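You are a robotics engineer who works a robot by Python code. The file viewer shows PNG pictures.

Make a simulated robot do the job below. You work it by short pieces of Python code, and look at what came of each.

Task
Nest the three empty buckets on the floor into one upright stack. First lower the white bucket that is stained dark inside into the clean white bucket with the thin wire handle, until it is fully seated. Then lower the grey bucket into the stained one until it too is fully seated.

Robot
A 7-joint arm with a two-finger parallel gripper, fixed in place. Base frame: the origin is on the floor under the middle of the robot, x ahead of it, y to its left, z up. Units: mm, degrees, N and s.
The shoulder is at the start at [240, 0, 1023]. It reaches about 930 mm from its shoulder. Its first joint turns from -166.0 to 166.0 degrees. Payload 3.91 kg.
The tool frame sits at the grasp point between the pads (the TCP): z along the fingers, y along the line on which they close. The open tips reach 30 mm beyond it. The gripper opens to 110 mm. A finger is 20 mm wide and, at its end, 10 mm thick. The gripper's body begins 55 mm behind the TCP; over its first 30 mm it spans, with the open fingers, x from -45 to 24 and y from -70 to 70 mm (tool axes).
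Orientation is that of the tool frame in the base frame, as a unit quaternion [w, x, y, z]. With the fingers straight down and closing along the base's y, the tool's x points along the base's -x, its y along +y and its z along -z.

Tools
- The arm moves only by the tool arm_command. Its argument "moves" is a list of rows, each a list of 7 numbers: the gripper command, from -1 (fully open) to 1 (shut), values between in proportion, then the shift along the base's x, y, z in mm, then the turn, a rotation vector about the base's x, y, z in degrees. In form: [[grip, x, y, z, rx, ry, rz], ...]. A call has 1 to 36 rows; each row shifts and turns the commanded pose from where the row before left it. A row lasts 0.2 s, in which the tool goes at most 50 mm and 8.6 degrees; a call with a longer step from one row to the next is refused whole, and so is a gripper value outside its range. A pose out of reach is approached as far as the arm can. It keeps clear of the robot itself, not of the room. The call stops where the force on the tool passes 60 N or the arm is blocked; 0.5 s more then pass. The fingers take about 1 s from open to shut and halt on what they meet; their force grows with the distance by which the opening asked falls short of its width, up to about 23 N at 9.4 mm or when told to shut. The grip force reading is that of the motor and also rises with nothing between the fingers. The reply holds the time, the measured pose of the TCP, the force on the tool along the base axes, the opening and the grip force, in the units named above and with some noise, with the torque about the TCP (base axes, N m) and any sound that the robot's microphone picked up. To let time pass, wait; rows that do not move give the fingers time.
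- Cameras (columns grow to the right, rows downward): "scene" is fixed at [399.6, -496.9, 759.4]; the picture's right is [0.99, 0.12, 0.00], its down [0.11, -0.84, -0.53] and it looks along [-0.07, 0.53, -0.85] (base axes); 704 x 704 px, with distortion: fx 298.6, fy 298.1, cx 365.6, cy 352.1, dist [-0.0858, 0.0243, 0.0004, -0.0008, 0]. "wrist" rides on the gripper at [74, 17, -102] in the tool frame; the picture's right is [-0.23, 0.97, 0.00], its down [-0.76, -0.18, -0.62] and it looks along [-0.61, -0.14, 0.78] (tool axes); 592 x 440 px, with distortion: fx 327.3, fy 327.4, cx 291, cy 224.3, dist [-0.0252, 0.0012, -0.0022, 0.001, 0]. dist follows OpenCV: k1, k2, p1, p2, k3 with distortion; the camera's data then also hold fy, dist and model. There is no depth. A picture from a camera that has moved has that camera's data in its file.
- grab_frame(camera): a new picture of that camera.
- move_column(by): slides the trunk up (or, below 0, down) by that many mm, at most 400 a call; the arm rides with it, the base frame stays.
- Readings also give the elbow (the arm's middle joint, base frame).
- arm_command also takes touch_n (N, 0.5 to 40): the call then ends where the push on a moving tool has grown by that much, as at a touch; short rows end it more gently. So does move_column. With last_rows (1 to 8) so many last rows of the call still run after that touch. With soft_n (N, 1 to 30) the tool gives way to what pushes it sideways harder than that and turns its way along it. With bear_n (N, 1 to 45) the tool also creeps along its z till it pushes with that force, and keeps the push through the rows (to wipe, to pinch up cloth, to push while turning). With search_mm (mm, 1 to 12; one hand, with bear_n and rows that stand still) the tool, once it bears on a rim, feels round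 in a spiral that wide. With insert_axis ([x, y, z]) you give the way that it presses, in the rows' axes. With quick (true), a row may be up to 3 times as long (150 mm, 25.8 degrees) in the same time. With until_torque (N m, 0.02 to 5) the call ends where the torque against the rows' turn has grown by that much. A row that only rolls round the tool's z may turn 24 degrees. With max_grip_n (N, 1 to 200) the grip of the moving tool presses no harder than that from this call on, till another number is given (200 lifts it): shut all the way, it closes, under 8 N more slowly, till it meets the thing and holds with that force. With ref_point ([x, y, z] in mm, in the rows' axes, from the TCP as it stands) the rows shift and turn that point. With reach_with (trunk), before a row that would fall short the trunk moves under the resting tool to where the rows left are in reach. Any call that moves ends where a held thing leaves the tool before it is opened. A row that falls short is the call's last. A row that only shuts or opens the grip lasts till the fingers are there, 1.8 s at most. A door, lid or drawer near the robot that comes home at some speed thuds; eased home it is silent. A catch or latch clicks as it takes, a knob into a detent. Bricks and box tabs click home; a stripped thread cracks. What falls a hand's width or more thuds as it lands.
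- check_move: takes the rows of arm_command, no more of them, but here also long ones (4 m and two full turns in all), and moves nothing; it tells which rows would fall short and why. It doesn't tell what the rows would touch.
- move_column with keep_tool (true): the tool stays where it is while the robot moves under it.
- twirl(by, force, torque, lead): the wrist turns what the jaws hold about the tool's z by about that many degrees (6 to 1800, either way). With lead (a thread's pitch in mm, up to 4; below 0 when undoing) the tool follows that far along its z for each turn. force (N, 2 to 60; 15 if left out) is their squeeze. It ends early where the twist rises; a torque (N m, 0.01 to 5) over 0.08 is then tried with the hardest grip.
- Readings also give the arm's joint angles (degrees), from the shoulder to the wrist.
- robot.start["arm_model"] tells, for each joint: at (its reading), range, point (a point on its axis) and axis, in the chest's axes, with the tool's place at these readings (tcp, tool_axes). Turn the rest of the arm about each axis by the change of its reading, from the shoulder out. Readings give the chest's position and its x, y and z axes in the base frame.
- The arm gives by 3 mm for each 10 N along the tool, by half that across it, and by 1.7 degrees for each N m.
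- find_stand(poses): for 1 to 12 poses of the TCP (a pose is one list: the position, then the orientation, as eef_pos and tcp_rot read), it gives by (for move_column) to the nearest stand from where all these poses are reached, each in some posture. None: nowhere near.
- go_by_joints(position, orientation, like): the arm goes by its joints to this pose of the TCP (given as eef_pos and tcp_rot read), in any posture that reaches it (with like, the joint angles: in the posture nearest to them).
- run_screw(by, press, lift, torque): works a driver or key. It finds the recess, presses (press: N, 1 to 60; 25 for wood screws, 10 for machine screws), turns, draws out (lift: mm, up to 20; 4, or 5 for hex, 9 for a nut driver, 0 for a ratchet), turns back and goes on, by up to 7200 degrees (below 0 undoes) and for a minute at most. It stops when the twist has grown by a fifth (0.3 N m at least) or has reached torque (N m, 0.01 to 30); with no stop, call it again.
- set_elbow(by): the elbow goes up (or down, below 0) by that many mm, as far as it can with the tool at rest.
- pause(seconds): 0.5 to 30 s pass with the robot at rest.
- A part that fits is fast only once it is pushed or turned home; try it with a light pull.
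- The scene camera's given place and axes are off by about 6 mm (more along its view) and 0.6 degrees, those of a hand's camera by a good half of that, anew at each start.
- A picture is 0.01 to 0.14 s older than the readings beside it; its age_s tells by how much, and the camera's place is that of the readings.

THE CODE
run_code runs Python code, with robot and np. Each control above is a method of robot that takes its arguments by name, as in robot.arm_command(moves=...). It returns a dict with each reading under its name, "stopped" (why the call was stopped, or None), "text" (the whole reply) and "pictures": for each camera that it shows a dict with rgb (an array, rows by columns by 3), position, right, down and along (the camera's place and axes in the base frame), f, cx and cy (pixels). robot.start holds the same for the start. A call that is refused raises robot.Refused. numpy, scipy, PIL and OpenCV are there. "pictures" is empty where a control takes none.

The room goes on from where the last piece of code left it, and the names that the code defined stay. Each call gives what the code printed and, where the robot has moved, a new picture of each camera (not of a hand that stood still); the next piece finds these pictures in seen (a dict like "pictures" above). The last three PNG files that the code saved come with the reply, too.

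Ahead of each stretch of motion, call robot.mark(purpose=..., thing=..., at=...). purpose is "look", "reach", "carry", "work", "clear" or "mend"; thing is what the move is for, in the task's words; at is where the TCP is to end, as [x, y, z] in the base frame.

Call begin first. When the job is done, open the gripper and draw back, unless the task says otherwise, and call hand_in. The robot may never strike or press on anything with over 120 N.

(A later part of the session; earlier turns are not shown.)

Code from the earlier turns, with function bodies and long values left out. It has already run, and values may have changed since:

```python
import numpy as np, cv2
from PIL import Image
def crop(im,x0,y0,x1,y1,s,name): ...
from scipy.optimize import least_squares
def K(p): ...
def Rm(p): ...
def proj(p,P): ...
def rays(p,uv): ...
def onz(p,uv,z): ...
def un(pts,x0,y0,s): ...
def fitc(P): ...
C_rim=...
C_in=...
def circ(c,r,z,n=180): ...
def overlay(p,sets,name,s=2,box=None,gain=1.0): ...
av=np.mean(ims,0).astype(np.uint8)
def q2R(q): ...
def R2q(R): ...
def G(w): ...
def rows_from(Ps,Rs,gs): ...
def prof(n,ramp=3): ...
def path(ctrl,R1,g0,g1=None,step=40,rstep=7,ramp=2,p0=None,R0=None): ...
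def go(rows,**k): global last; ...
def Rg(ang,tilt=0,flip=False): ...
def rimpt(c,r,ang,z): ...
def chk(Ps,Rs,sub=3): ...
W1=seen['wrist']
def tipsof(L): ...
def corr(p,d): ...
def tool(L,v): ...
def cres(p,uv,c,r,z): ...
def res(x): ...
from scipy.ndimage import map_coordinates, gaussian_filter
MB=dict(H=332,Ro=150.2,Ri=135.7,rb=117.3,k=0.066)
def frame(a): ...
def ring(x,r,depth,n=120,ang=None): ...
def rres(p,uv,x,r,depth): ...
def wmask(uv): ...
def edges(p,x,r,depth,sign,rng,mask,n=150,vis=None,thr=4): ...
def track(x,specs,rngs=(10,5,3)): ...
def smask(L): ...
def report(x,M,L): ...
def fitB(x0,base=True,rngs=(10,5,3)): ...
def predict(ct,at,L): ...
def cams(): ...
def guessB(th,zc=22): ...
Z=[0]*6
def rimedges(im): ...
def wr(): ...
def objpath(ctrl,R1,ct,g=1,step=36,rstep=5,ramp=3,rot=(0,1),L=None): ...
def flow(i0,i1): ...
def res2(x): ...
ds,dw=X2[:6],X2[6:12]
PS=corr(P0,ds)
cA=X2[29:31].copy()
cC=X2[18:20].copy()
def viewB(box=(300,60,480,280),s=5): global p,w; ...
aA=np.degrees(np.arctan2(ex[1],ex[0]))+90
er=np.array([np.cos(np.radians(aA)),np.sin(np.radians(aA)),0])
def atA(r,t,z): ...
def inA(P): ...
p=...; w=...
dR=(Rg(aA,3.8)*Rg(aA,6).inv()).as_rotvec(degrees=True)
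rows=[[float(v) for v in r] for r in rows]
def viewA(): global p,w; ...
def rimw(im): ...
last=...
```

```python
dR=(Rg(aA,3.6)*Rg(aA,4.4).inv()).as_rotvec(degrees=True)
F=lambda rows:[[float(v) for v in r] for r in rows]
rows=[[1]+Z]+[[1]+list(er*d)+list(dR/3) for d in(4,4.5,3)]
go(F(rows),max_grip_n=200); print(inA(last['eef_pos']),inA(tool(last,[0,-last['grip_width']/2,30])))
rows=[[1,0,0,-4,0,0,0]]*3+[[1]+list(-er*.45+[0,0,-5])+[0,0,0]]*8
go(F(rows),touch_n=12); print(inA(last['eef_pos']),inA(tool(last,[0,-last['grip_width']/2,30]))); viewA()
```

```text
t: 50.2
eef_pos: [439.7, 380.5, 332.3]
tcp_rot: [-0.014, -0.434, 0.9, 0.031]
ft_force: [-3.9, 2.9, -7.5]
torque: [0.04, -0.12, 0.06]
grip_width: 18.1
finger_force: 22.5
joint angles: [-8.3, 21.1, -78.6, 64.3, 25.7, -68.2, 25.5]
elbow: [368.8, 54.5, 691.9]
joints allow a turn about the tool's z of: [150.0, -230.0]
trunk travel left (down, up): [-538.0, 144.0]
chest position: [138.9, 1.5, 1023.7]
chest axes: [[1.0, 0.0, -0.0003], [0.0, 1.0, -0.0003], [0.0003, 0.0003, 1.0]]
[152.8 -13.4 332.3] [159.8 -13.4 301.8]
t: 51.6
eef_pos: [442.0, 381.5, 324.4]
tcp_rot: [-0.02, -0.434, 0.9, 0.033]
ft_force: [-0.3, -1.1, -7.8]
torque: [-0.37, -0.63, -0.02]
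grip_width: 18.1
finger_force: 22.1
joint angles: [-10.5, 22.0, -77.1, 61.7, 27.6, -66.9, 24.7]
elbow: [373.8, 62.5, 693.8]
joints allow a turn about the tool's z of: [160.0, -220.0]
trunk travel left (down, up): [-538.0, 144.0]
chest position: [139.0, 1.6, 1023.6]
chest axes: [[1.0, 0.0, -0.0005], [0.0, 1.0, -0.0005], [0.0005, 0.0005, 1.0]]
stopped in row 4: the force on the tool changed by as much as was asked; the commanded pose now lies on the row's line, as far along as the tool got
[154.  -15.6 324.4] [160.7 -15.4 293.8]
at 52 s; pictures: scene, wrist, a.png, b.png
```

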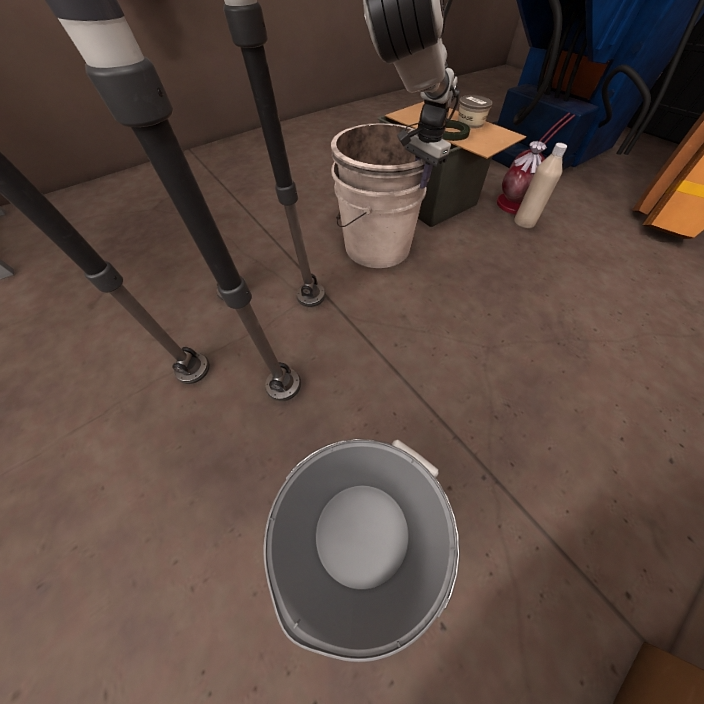

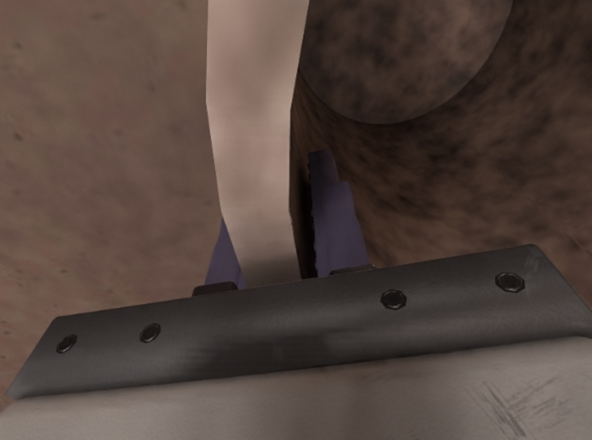

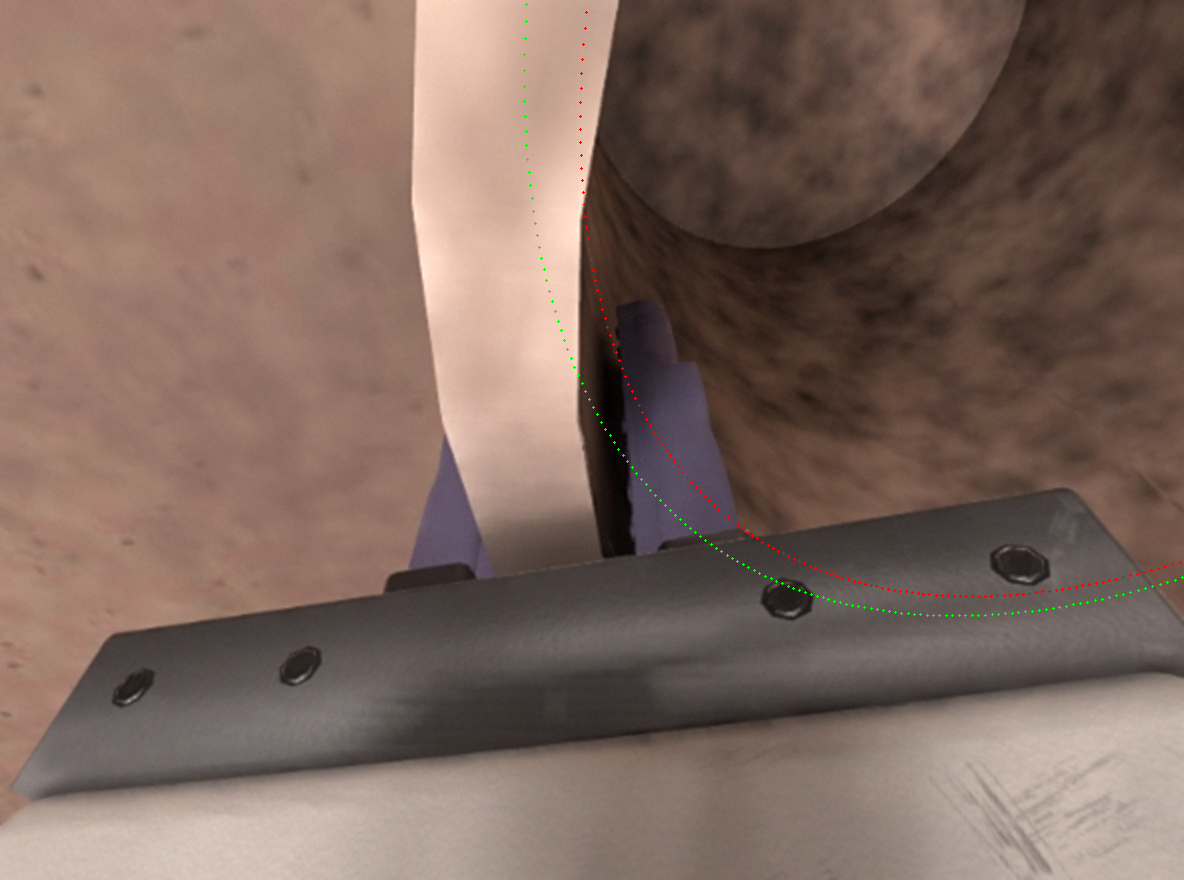

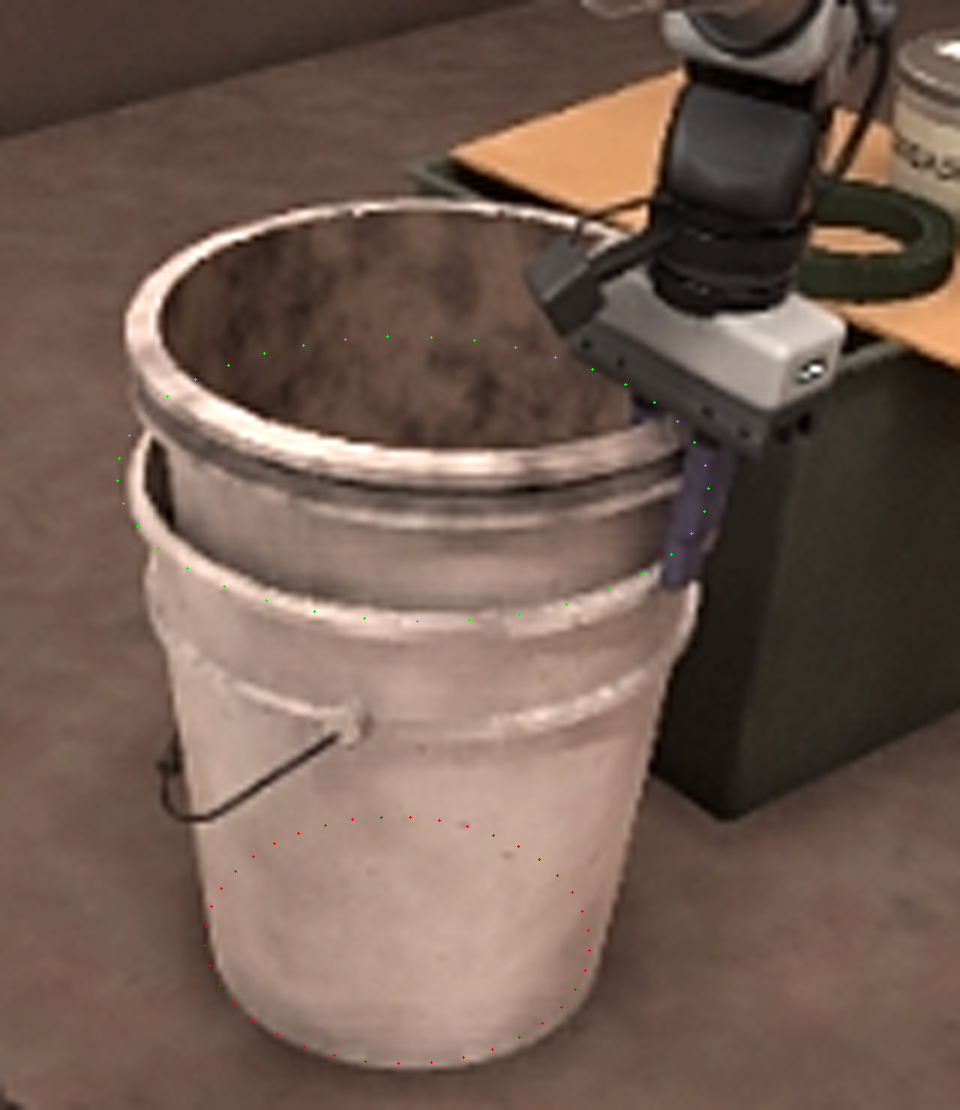

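```python
go([[1]+Z]*2,max_grip_n=2.5)
rows=[[1]+list(-er*.7+[0,0,-5])+[0,0,0]]*9
go(F(rows),touch_n=18); print(inA(last['eef_pos']),inA(tool(last,[0,-last['grip_width']/2,30])),rimw(wr())); viewA()
```

```text
t: 52.6
eef_pos: [441.2, 383.2, 327.4]
tcp_rot: [-0.013, -0.434, 0.9, 0.03]
ft_force: [1.4, 1.0, 2.1]
mean force: [0.5, 0.0, -0.89]
torque: [-0.09, -0.03, -0.04]
grip_width: 17.8
finger_force: 8.3
joint angles: [-10.4, 21.8, -77.4, 62.3, 26.4, -67.1, 25.5]
elbow: [371.8, 59.9, 693.3]
joints allow a turn about the tool's z of: [160.0, -220.0]
trunk travel left (down, up): [-538.0, 144.0]
chest position: [138.7, 1.3, 1023.7]
chest axes: [[1.0, 0.0, 0.0], [0.0, 1.0, 0.0], [0.0, 0.0, 1.0]]
stopped in row 2: the held thing left the tool; the commanded pose is now the measured one
t: 53.7
eef_pos: [441.1, 383.2, 327.1]
tcp_rot: [-0.014, -0.433, 0.901, 0.028]
ft_force: [0.2, -1.4, 3.7]
torque: [-0.04, 0.01, -0.02]
grip_width: 17.9
finger_force: 2.7
joint angles: [-10.8, 21.8, -77.1, 62.1, 26.3, -67.3, 25.6]
elbow: [372.4, 60.9, 694.1]
joints allow a turn about the tool's z of: [160.0, -220.0]
trunk travel left (down, up): [-538.0, 144.0]
chest position: [138.7, 1.3, 1023.6]
chest axes: [[1.0, 0.0, 0.0], [0.0, 1.0, 0.0], [0.0, 0.0, 1.0]]
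stopped in row 3: the force on the tool changed by as much as was asked; the commanded pose now lies on the row's line, as far along as the tool got
[152.2 -16.3 327.1] [159.3 -16.3 296.6] (np.int64(231), np.int64(289))
at 54 s; pictures: scene, wrist, a.png, b.png
```

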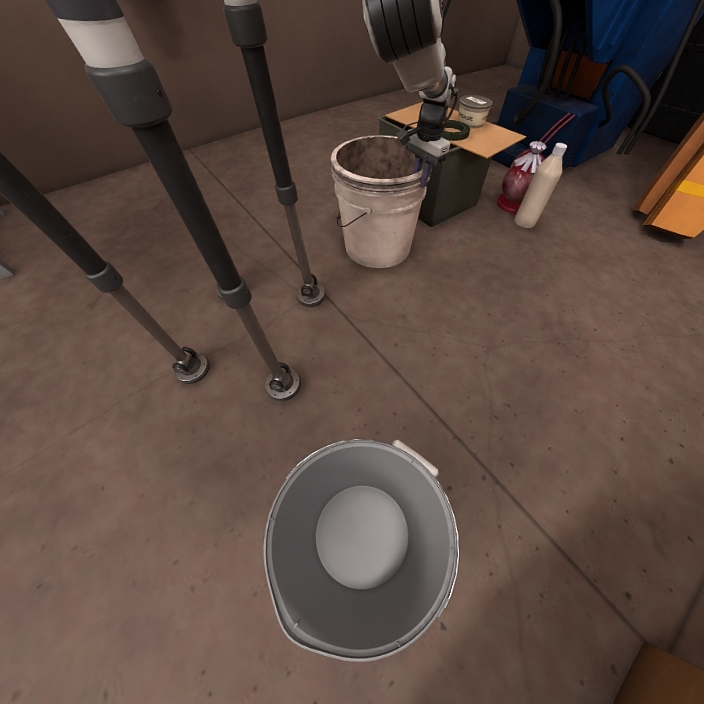

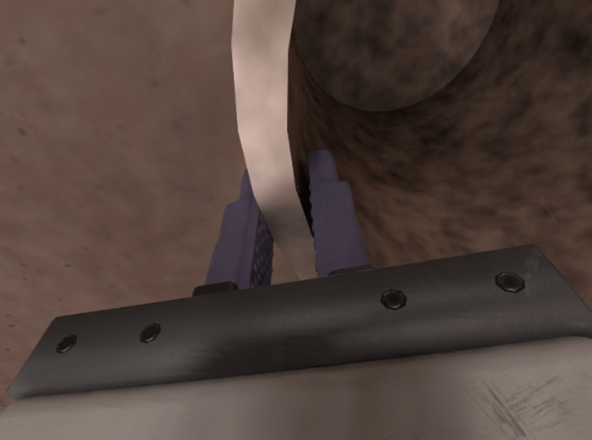

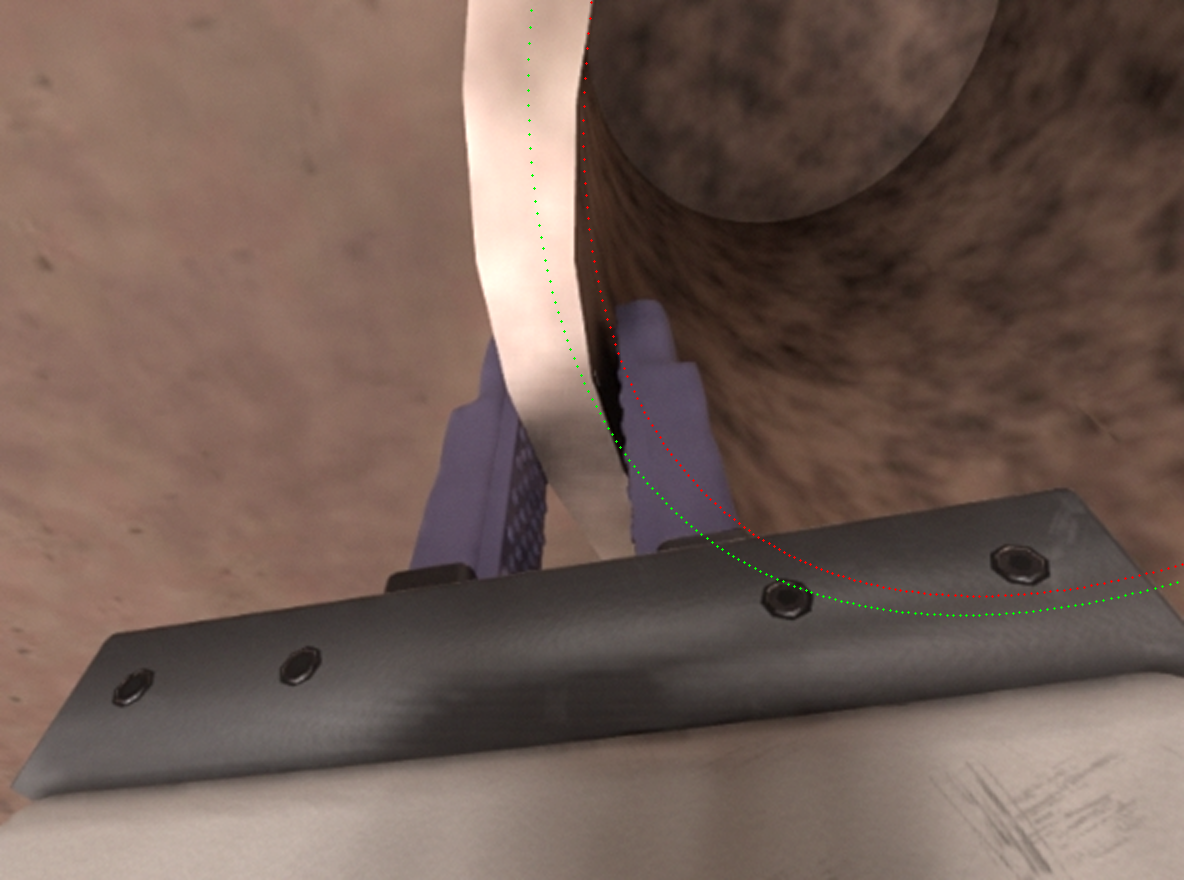

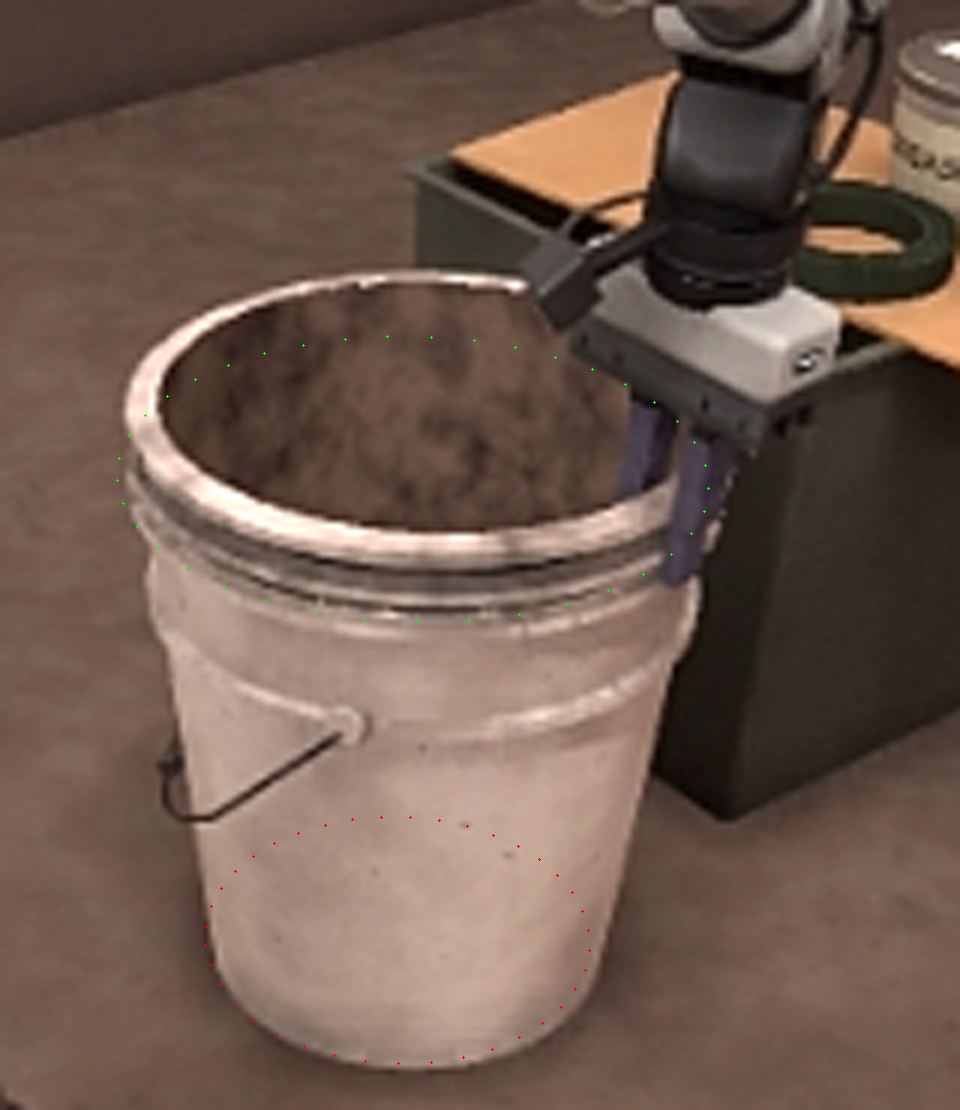

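```python
p,w=cams(); m=smask(last)
x=track([320,458,336,0,0],[(p,135.9,0,1,m,150,None,1),(w,135.9,0,1,wmask,400,None,2),(w,150.4,0,-1,wmask,400,None,2)],(5,3,2)); report(x,MB,last)
print('inner base',fitc(onz(w,un([(998,5),(965,90),(900,170),(820,215),(755,222),(680,203),(615,140)],0,0,2),7)))
def topview(p,c,z,half=180,s=3,name='a.png',gain=1.4):
    u=np.arange(-half*s,half*s)/s; XX,YY=np.meshgrid(c[0]+u,c[1]-u)
    uv=proj(p,np.c_[XX.ravel(),YY.ravel(),np.full(XX.size,z)]).astype(np.float32).reshape(*XX.shape,2)
    im=np.clip(cv2.remap(p['rgb'],uv[...,0],uv[...,1],cv2.INTER_CUBIC)*gain,0,255).astype(np.uint8)
    for a in range(0,360,15):
        q=(int((half+168*np.cos(np.radians(a)))*s),int((half-168*np.sin(np.radians(a)))*s)); cv2.circle(im,q,2,(0,255,0),-1); cv2.putText(im,str(a),q,0,.45,(0,255,0))
    Image.fromarray(im).save(name)
q=dict(PS);q['rgb']=av; topview(q,cC,261)
overlay(corr(W1,dw),[circ(cC,139.4,261),circ(cC,139.4,241),circ(cC,136,201),circ(cC,128,201),circ(cC,104.5,2)],'b.png',9,(0,290,110,400),gain=1.8)
```

```text
n [86, 16, 14] med 0.01
rim c [320.9 457.6 338. ] base c [318.8 456.8   6. ] tilt 0.4 lowest 5.2
in tool [ 17.  140.8  -2.1] [-0.005  0.059 -0.998] [-0.3  3.4]
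inner base (array([320.4, 463. , 116.7]), np.float64(1.9))
at 54 s; pictures: a.png, b.png
```

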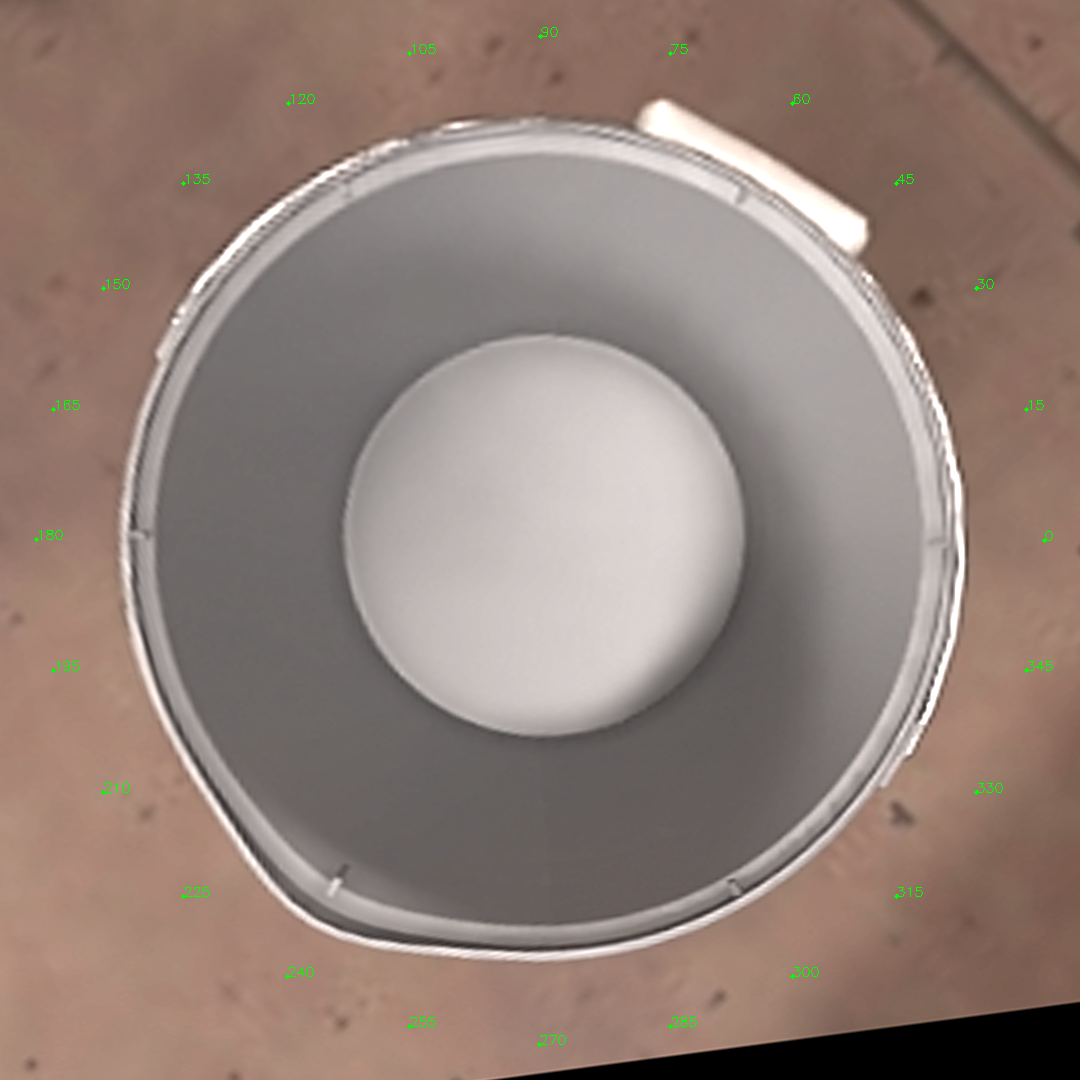

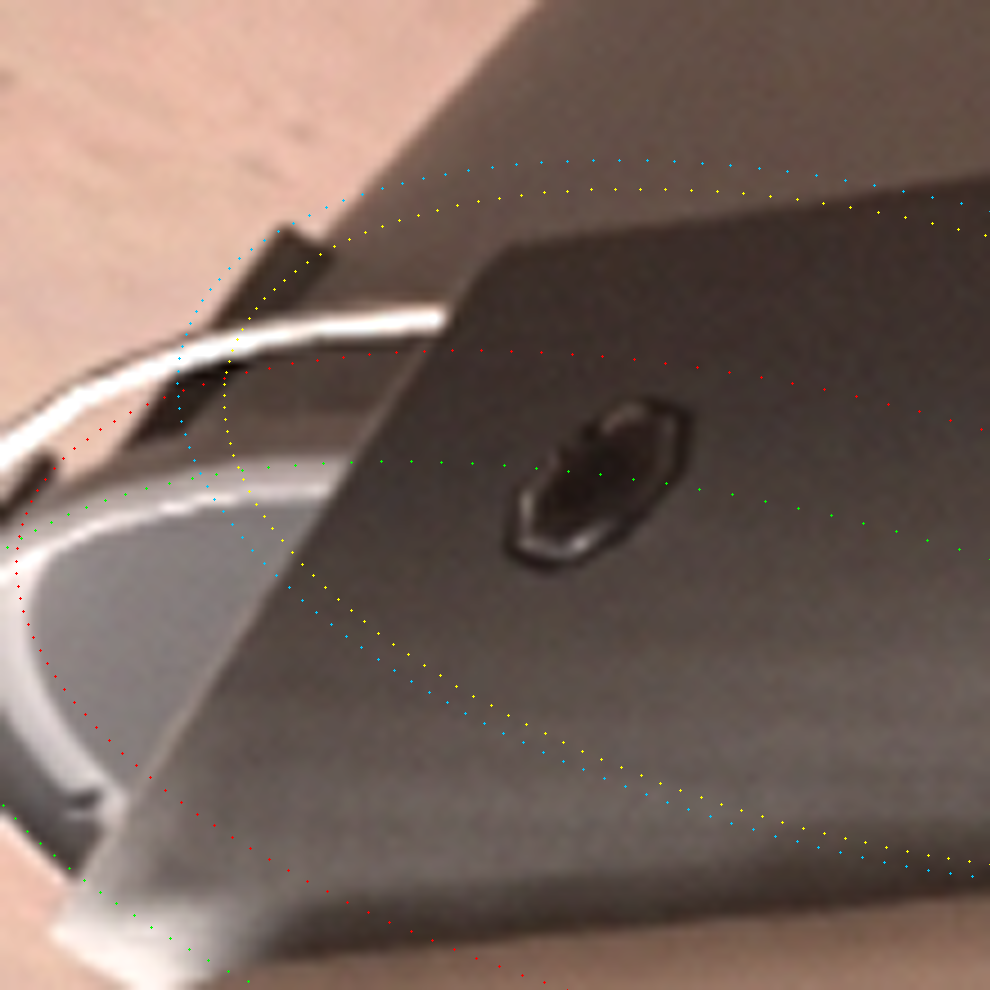

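```python
cS=np.array([320.7,458.3]); aC=167
p0=np.array(last['eef_pos']); R0=q2R(last['tcp_rot'])
up=[[G(46),0,0,0,0,0,0]]+[[G(46),0,0,dz,0,0,0] for dz in(10,22,30)]
p1=p0+[0,0,62]; tgt=[320,-310,430]
rows=path([p1+[0,0,60],[600,200,440],[520,-170,435],tgt],Rg(aC+8),G(46),step=45,rstep=8.3,ramp=1,p0=p1,R0=R0)
print(len(rows),np.sum(rows,0).round())
t=robot.check_move(moves=up+rows)['text'];print(t)
if t.startswith('every'):
    robot.mark(purpose='clear',thing='white bucket stained dark inside',at=list(map(float,p1)))
    go(up,max_grip_n=200)
    if last['stopped'] is None and last['eef_pos'][2]>380:
        robot.mark(purpose='reach',thing='grey bucket',at=list(map(float,rimpt(cC,133,aC,245))))
        go(rows)
        p,w=cams(); W3,L3=w,last
        overlay(w,[circ(cC,139.4,261),circ(cC,139.4,241),circ(cC,136,201),circ(cC,104.5,2)],'a.png',2,gain=1.6)
        overlay(p,[circ(cS,150.4,338,40),circ(cA,124.4,3,40)],'b.png',6,(310,110,450,275),gain=1.2)
```

```text
19 [   3. -121. -693.   41.   -4.    2. -146.]
would fall short: row 23 (row 23: the arm would meet the robot's body; short by 21.0 mm and 4.0 degrees; another posture of the arm reaches the last pose; with reach_with the robot looks for a place from which the rows are in reach)
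at 54 s; pictures: scene, wrist
```

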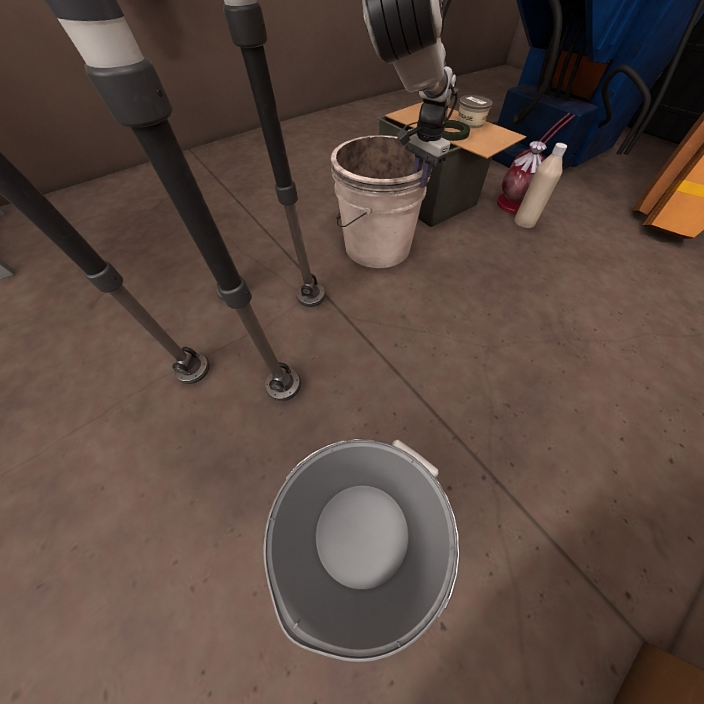

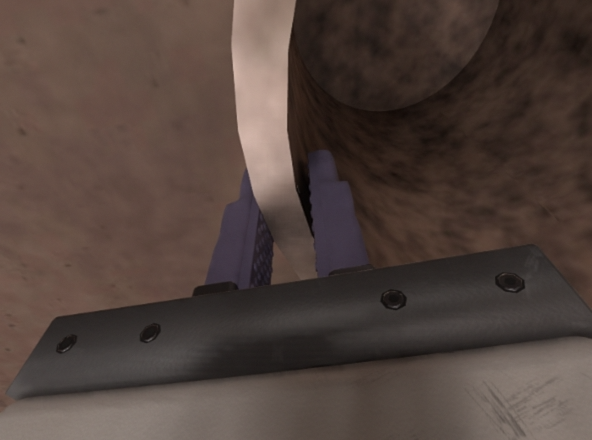

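```python
for nm,c in(('mid',[[600,200,440],[560,-200,435]]),('wide',[[720,220,445],[660,-270,440]])):
  for tgt in([340,-330,430],[320,-380,430],[290,-430,420]):
    rows=path([p1+[0,0,60]]+c+[tgt],Rg(aC+4,8),G(46),step=47,rstep=8.3,ramp=1,p0=p1,R0=R0)
    r2=path([rimpt(cC,130,aC,335)],Rg(aC,10),G(46),step=30,ramp=1,p0=tgt,R0=Rg(aC+4,8))
    print(nm,tgt,len(rows)+4,len(r2),robot.check_move(moves=up+rows+r2)['text'][:220])
```

```text
mid [340, -330, 430] 24 8 would fall short: row 24, 25, 26, 27, 28, 29, 30, 31, 32 (row 24: the arm would meet the robot's body; short by 22.0 mm and 4.0 degrees; another posture of the arm reaches the last pose; with reach_with the robot looks f
mid [320, -380, 430] 24 6 would fall short: row 24, 25, 26, 27, 28, 29, 30 (row 24: the arm would meet the robot's body; short by 20.0 mm and 3.0 degrees; another posture of the arm reaches the last pose; with reach_with the robot looks for a pla
mid [290, -430, 420] 25 5 would fall short: row 24, 25, 27, 28, 29, 30 (row 24: the arm would meet the robot's body; short by 14.0 mm and 2.0 degrees; another posture of the arm reaches the last pose; with reach_with the robot looks for a place f
wide [340, -330, 430] 25 8 every row is in reach
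wide [320, -380, 430] 26 6 every row is in reach
wide [290, -430, 420] 27 5 every row is in reach
at 54 s; pictures: scene, wrist
```

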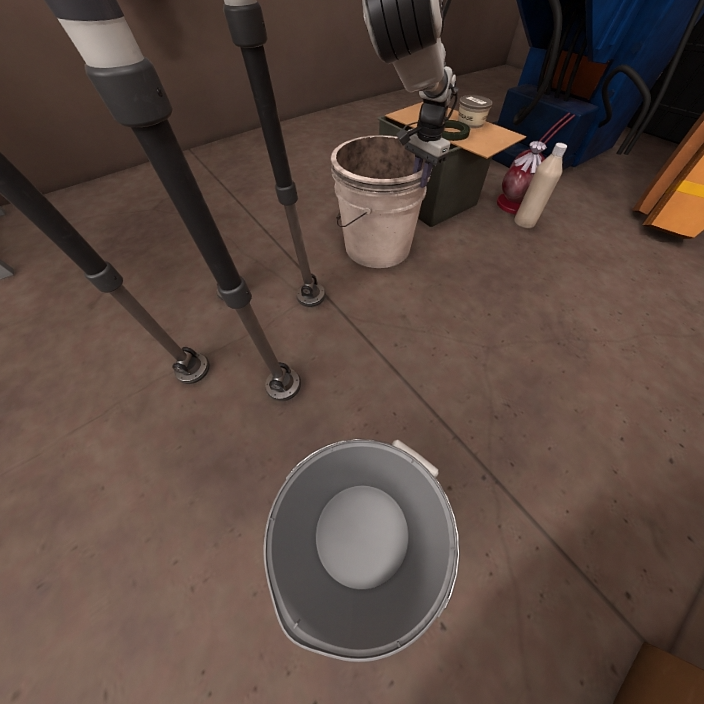

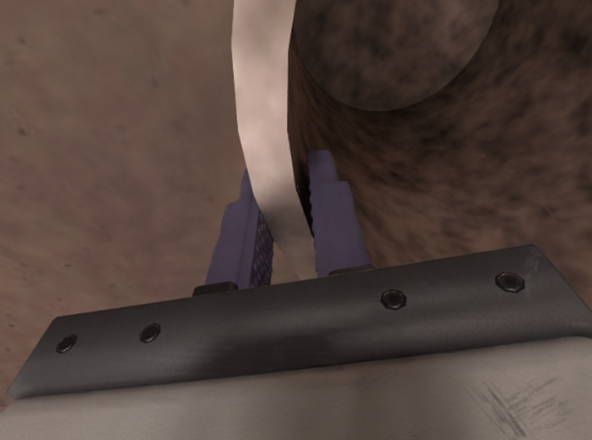

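```python
rows=path([p1+[0,0,60],[720,220,445],[660,-270,440],[330,-345,425]],Rg(aC+4,8),G(46),step=47,rstep=8.3,ramp=1,p0=p1,R0=R0)
t=robot.check_move(moves=up+rows)['text'];print(t)
if t.startswith('every'):
    robot.mark(purpose='clear',thing='white bucket stained dark inside',at=list(map(float,p1)))
    go(up,max_grip_n=200)
    if last['stopped'] is None and last['eef_pos'][2]>380:
        robot.mark(purpose='reach',thing='grey bucket',at=list(map(float,rimpt(cC,133,aC,245))))
        go(rows)
        p,w=cams(); W3,L3=w,last
        overlay(w,[circ(cC,139.4,261),circ(cC,139.4,241),circ(cC,136,201),circ(cC,104.5,2)],'a.png',2,gain=1.6)
        overlay(p,[circ(cS,150.4,338,40),circ(cA,124.4,3,40)],'b.png',6,(310,110,450,275),gain=1.2)
```

```text
every row is in reach
t: 56.0
eef_pos: [439.7, 383.8, 387.4]
tcp_rot: [-0.012, -0.434, 0.9, 0.03]
ft_force: [0.3, 0.3, 0.5]
torque: [-0.02, 0.02, -0.01]
grip_width: 45.9
finger_force: 0.0
joint angles: [-0.8, 18.3, -79.6, 77.0, 21.5, -79.1, 24.8]
elbow: [358.6, 35.7, 681.9]
joints allow a turn about the tool's z of: [160.0, -240.0]
trunk travel left (down, up): [-538.0, 144.0]
chest position: [138.7, 1.3, 1023.7]
chest axes: [[1.0, 0.0, 0.0], [0.0, 1.0, 0.0], [0.0, 0.0, 1.0]]
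t: 60.7
eef_pos: [327.9, -343.8, 421.7]
tcp_rot: [0.054, 0.759, 0.648, 0.044]
ft_force: [-0.2, -0.2, 0.2]
torque: [0.03, 0.02, -0.01]
grip_width: 45.9
finger_force: 0.1
joint angles: [86.3, -8.1, -5.4, 97.7, 6.8, -87.0, 17.7]
elbow: [241.5, 18.6, 661.6]
joints allow a turn about the tool's z of: [160.0, -190.0]
trunk travel left (down, up): [-538.0, 144.0]
chest position: [141.2, 0.1, 1022.8]
chest axes: [[1.0, 0.0, 0.0], [0.0, 1.0, 0.0], [0.0, 0.0, 1.0]]
at 61 s; pictures: scene, wrist, a.png, b.png
```

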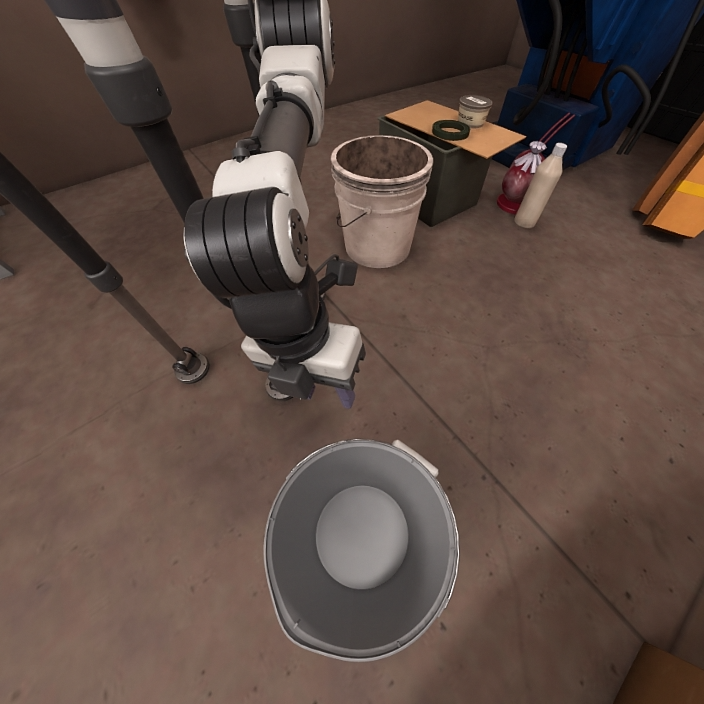

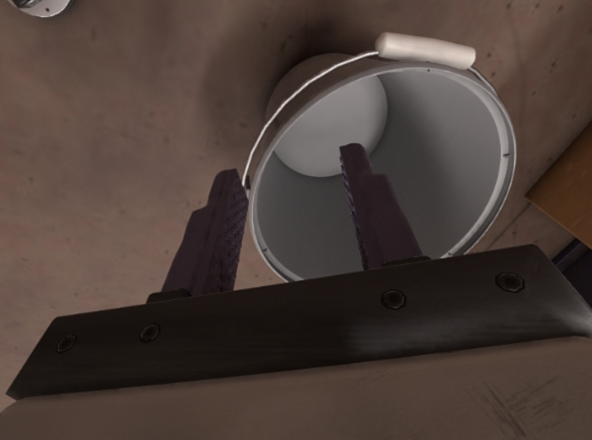

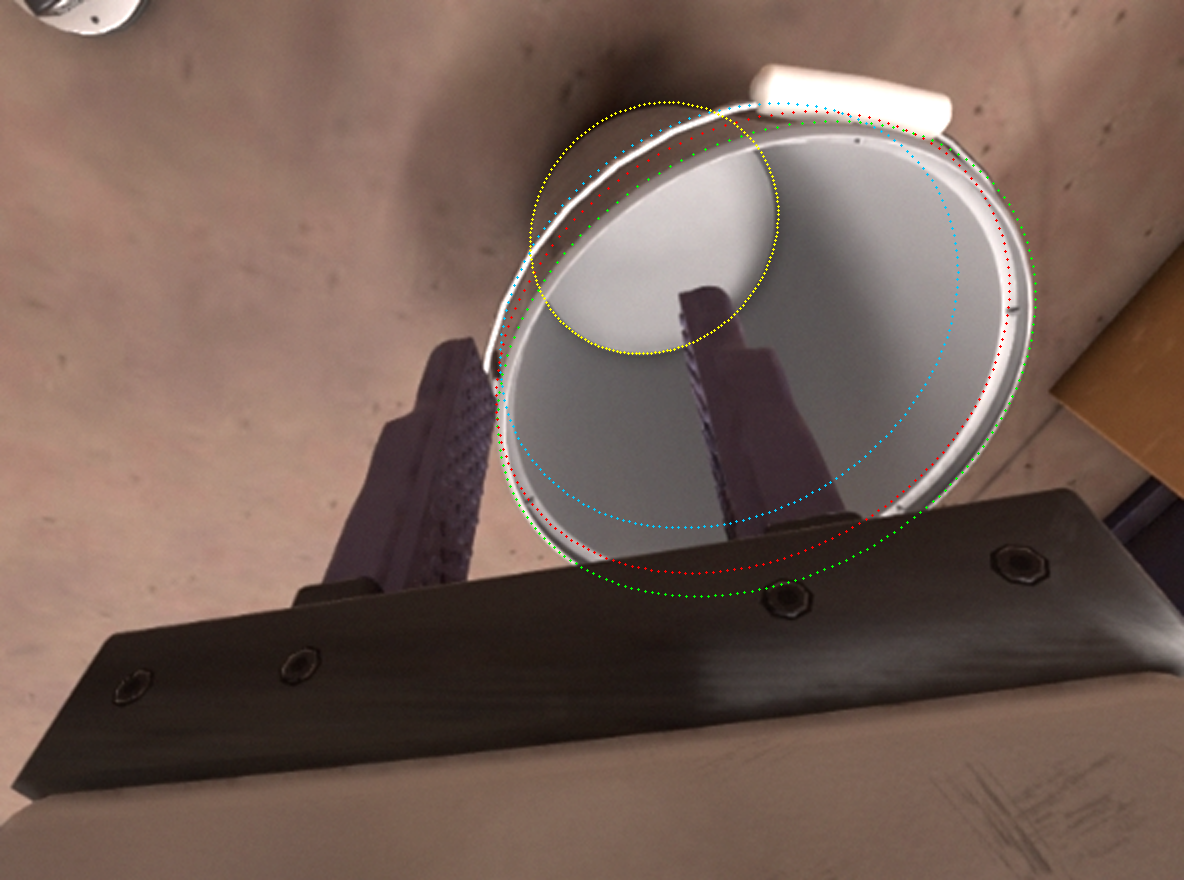

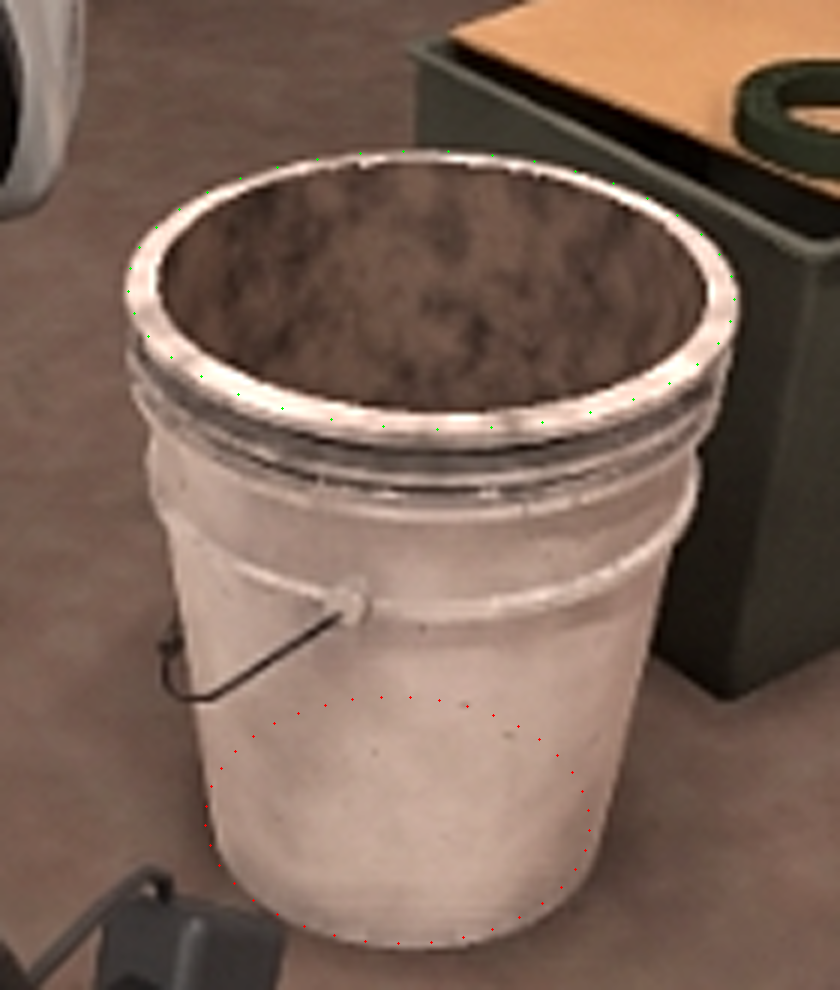

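```python
W3=dict(W3); W3['rgb']=np.mean([wr().astype(float) for i in range(5)],0).astype(np.uint8)
overlay(W3,[],'a.png',7,(230,120,360,290),gain=1.8)
overlay(W3,[],'b.png',6,(400,50,540,265),gain=1.8)
def tri(p,uv,q,uv2):
    d1=rays(p,[uv])[0];d2=rays(q,[uv2])[0]; t=np.linalg.lstsq(np.c_[d1,-d2],q['position']-p['position'],rcond=None)[0]
    a=p['position']+d1*t[0];b=q['position']+d2*t[1]; return ((a+b)/2).round(1),np.linalg.norm(a-b).round(1)
for s_,w_ in(((108,397),(530,501)),((830,513),(1013,310)),((670,163),(857,141)),((615,896),(901,509))):
    print(tri(PS,un([s_],245,420,4)[0],W3,un([w_],0,0,2)[0]))
```

```text
(array([ 259.2, -495. ,  254.2]), np.float64(0.3))
(array([ 527.2, -497.5,  255.2]), np.float64(1.3))
(array([ 460.4, -380.9,  256.9]), np.float64(3.7))
(array([ 459.5, -614. ,  254.6]), np.float64(1.1))
at 61 s; pictures: a.png, b.png
```

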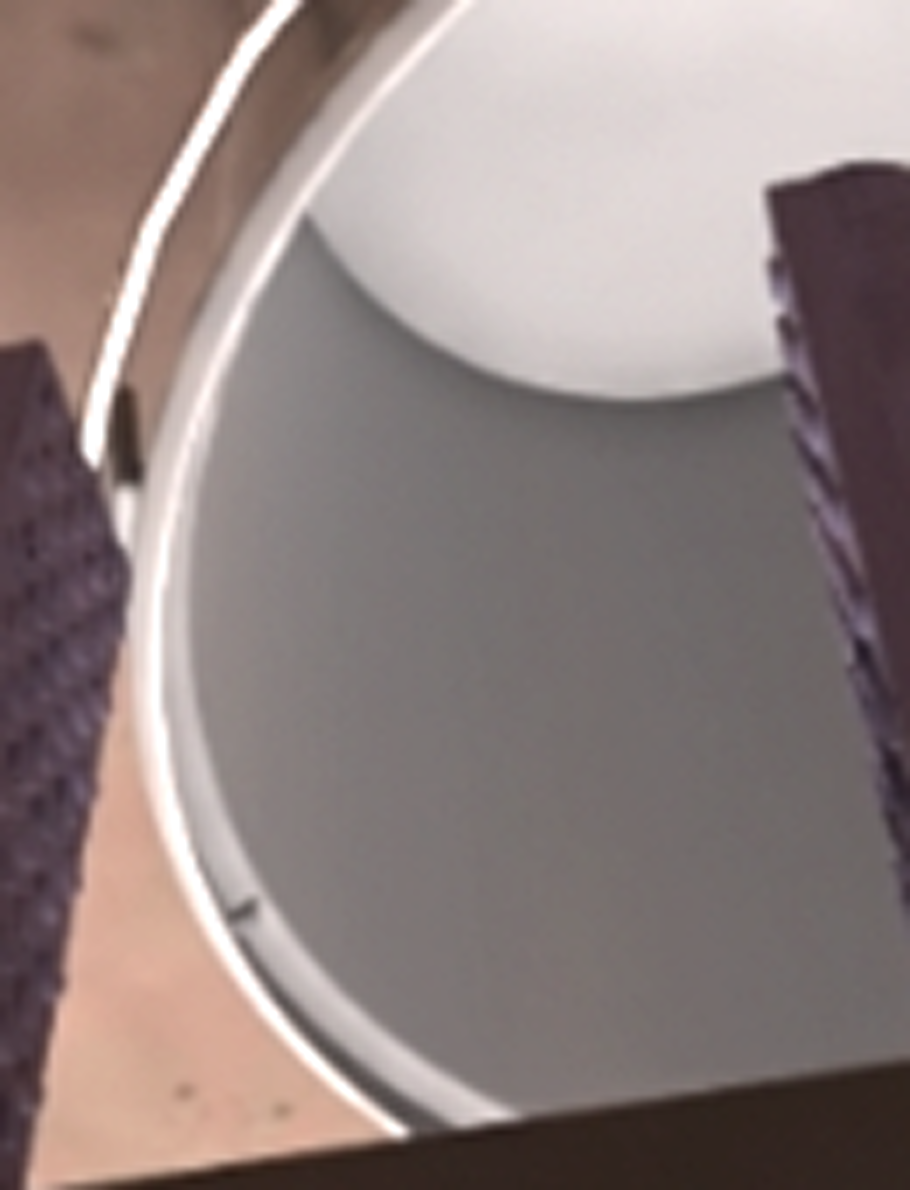

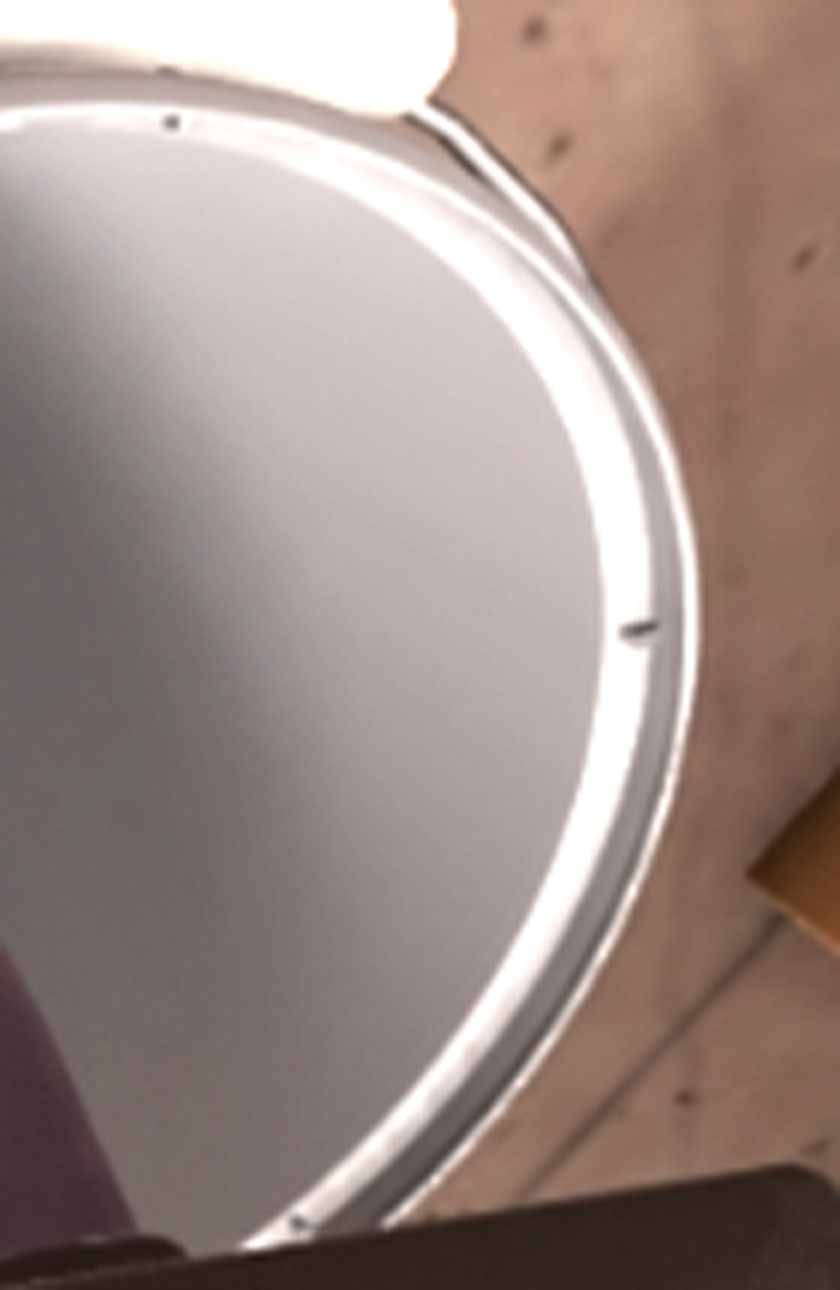

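```python
W3_lip=np.r_[un([(462,2),(370,115),(270,260),(200,400),(160,560),(155,700),(185,850),(250,975),(330,1070),(400,1130)],230,120,7),un([(20,112),(130,103),(280,122),(420,180),(540,265),(630,370),(680,500),(692,620),(670,780),(610,940),(520,1080),(400,1212)],400,50,6)]
W3_led=np.r_[un([(192,600),(205,750),(255,880),(340,990),(430,1065),(515,1112)],230,120,7),un([(280,163),(400,230),(510,330),(580,460),(604,600),(585,770),(520,930),(420,1075),(250,1240)],400,50,6)]
W3_low=np.r_[un([(405,2),(300,140),(210,290),(160,420)],230,120,7),un([(20,78),(130,72)],400,50,6)]
def r3(x):
    c=x[:2];H,R,Hl,Rl,Hb=x[2:7]
    return np.r_[cres(W3,W3_lip,c,R-1.2,H),cres(W3,W3_led,c,Rl,Hl),cres(PS,C_rim,c+x[7:9],R,H),cres(PS,C_in,c+x[7:9],Rl,Hl),cres(W3,W3_low,c,R,Hb),x[7:9]/1.5]
f3=least_squares(r3,np.r_[cC,261,139,250,130,250,0,0]); print(f3.x.round(1),np.abs(f3.fun).max().round(1))
X3=f3.x
overlay(corr(W1,dw),[circ(X3[:2],X3[3],X3[2]),circ(X3[:2],X3[3],X3[6]),circ(X3[:2],134,205),circ(X3[:2],126,205),circ(X3[:2],104.5,2)],'b.png',9,(0,290,110,400),gain=1.8)
print(tri(PS,un([(603,90)],245,420,4)[0],W3,un([(765,88)],0,0,2)[0]),tri(PS,un([(768,213)],245,420,4)[0],W3,un([(945,115)],0,0,2)[0]))
```

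```text
[ 394.  -500.7  260.8  139.2  246.6  132.5  248.4   -0.2    3.5] 2.4
(array([ 432.2, -350.5,  243.4]), np.float64(2.6)) (array([ 504.3, -392.5,  242.6]), np.float64(1.9))
at 61 s; pictures: b.png
```

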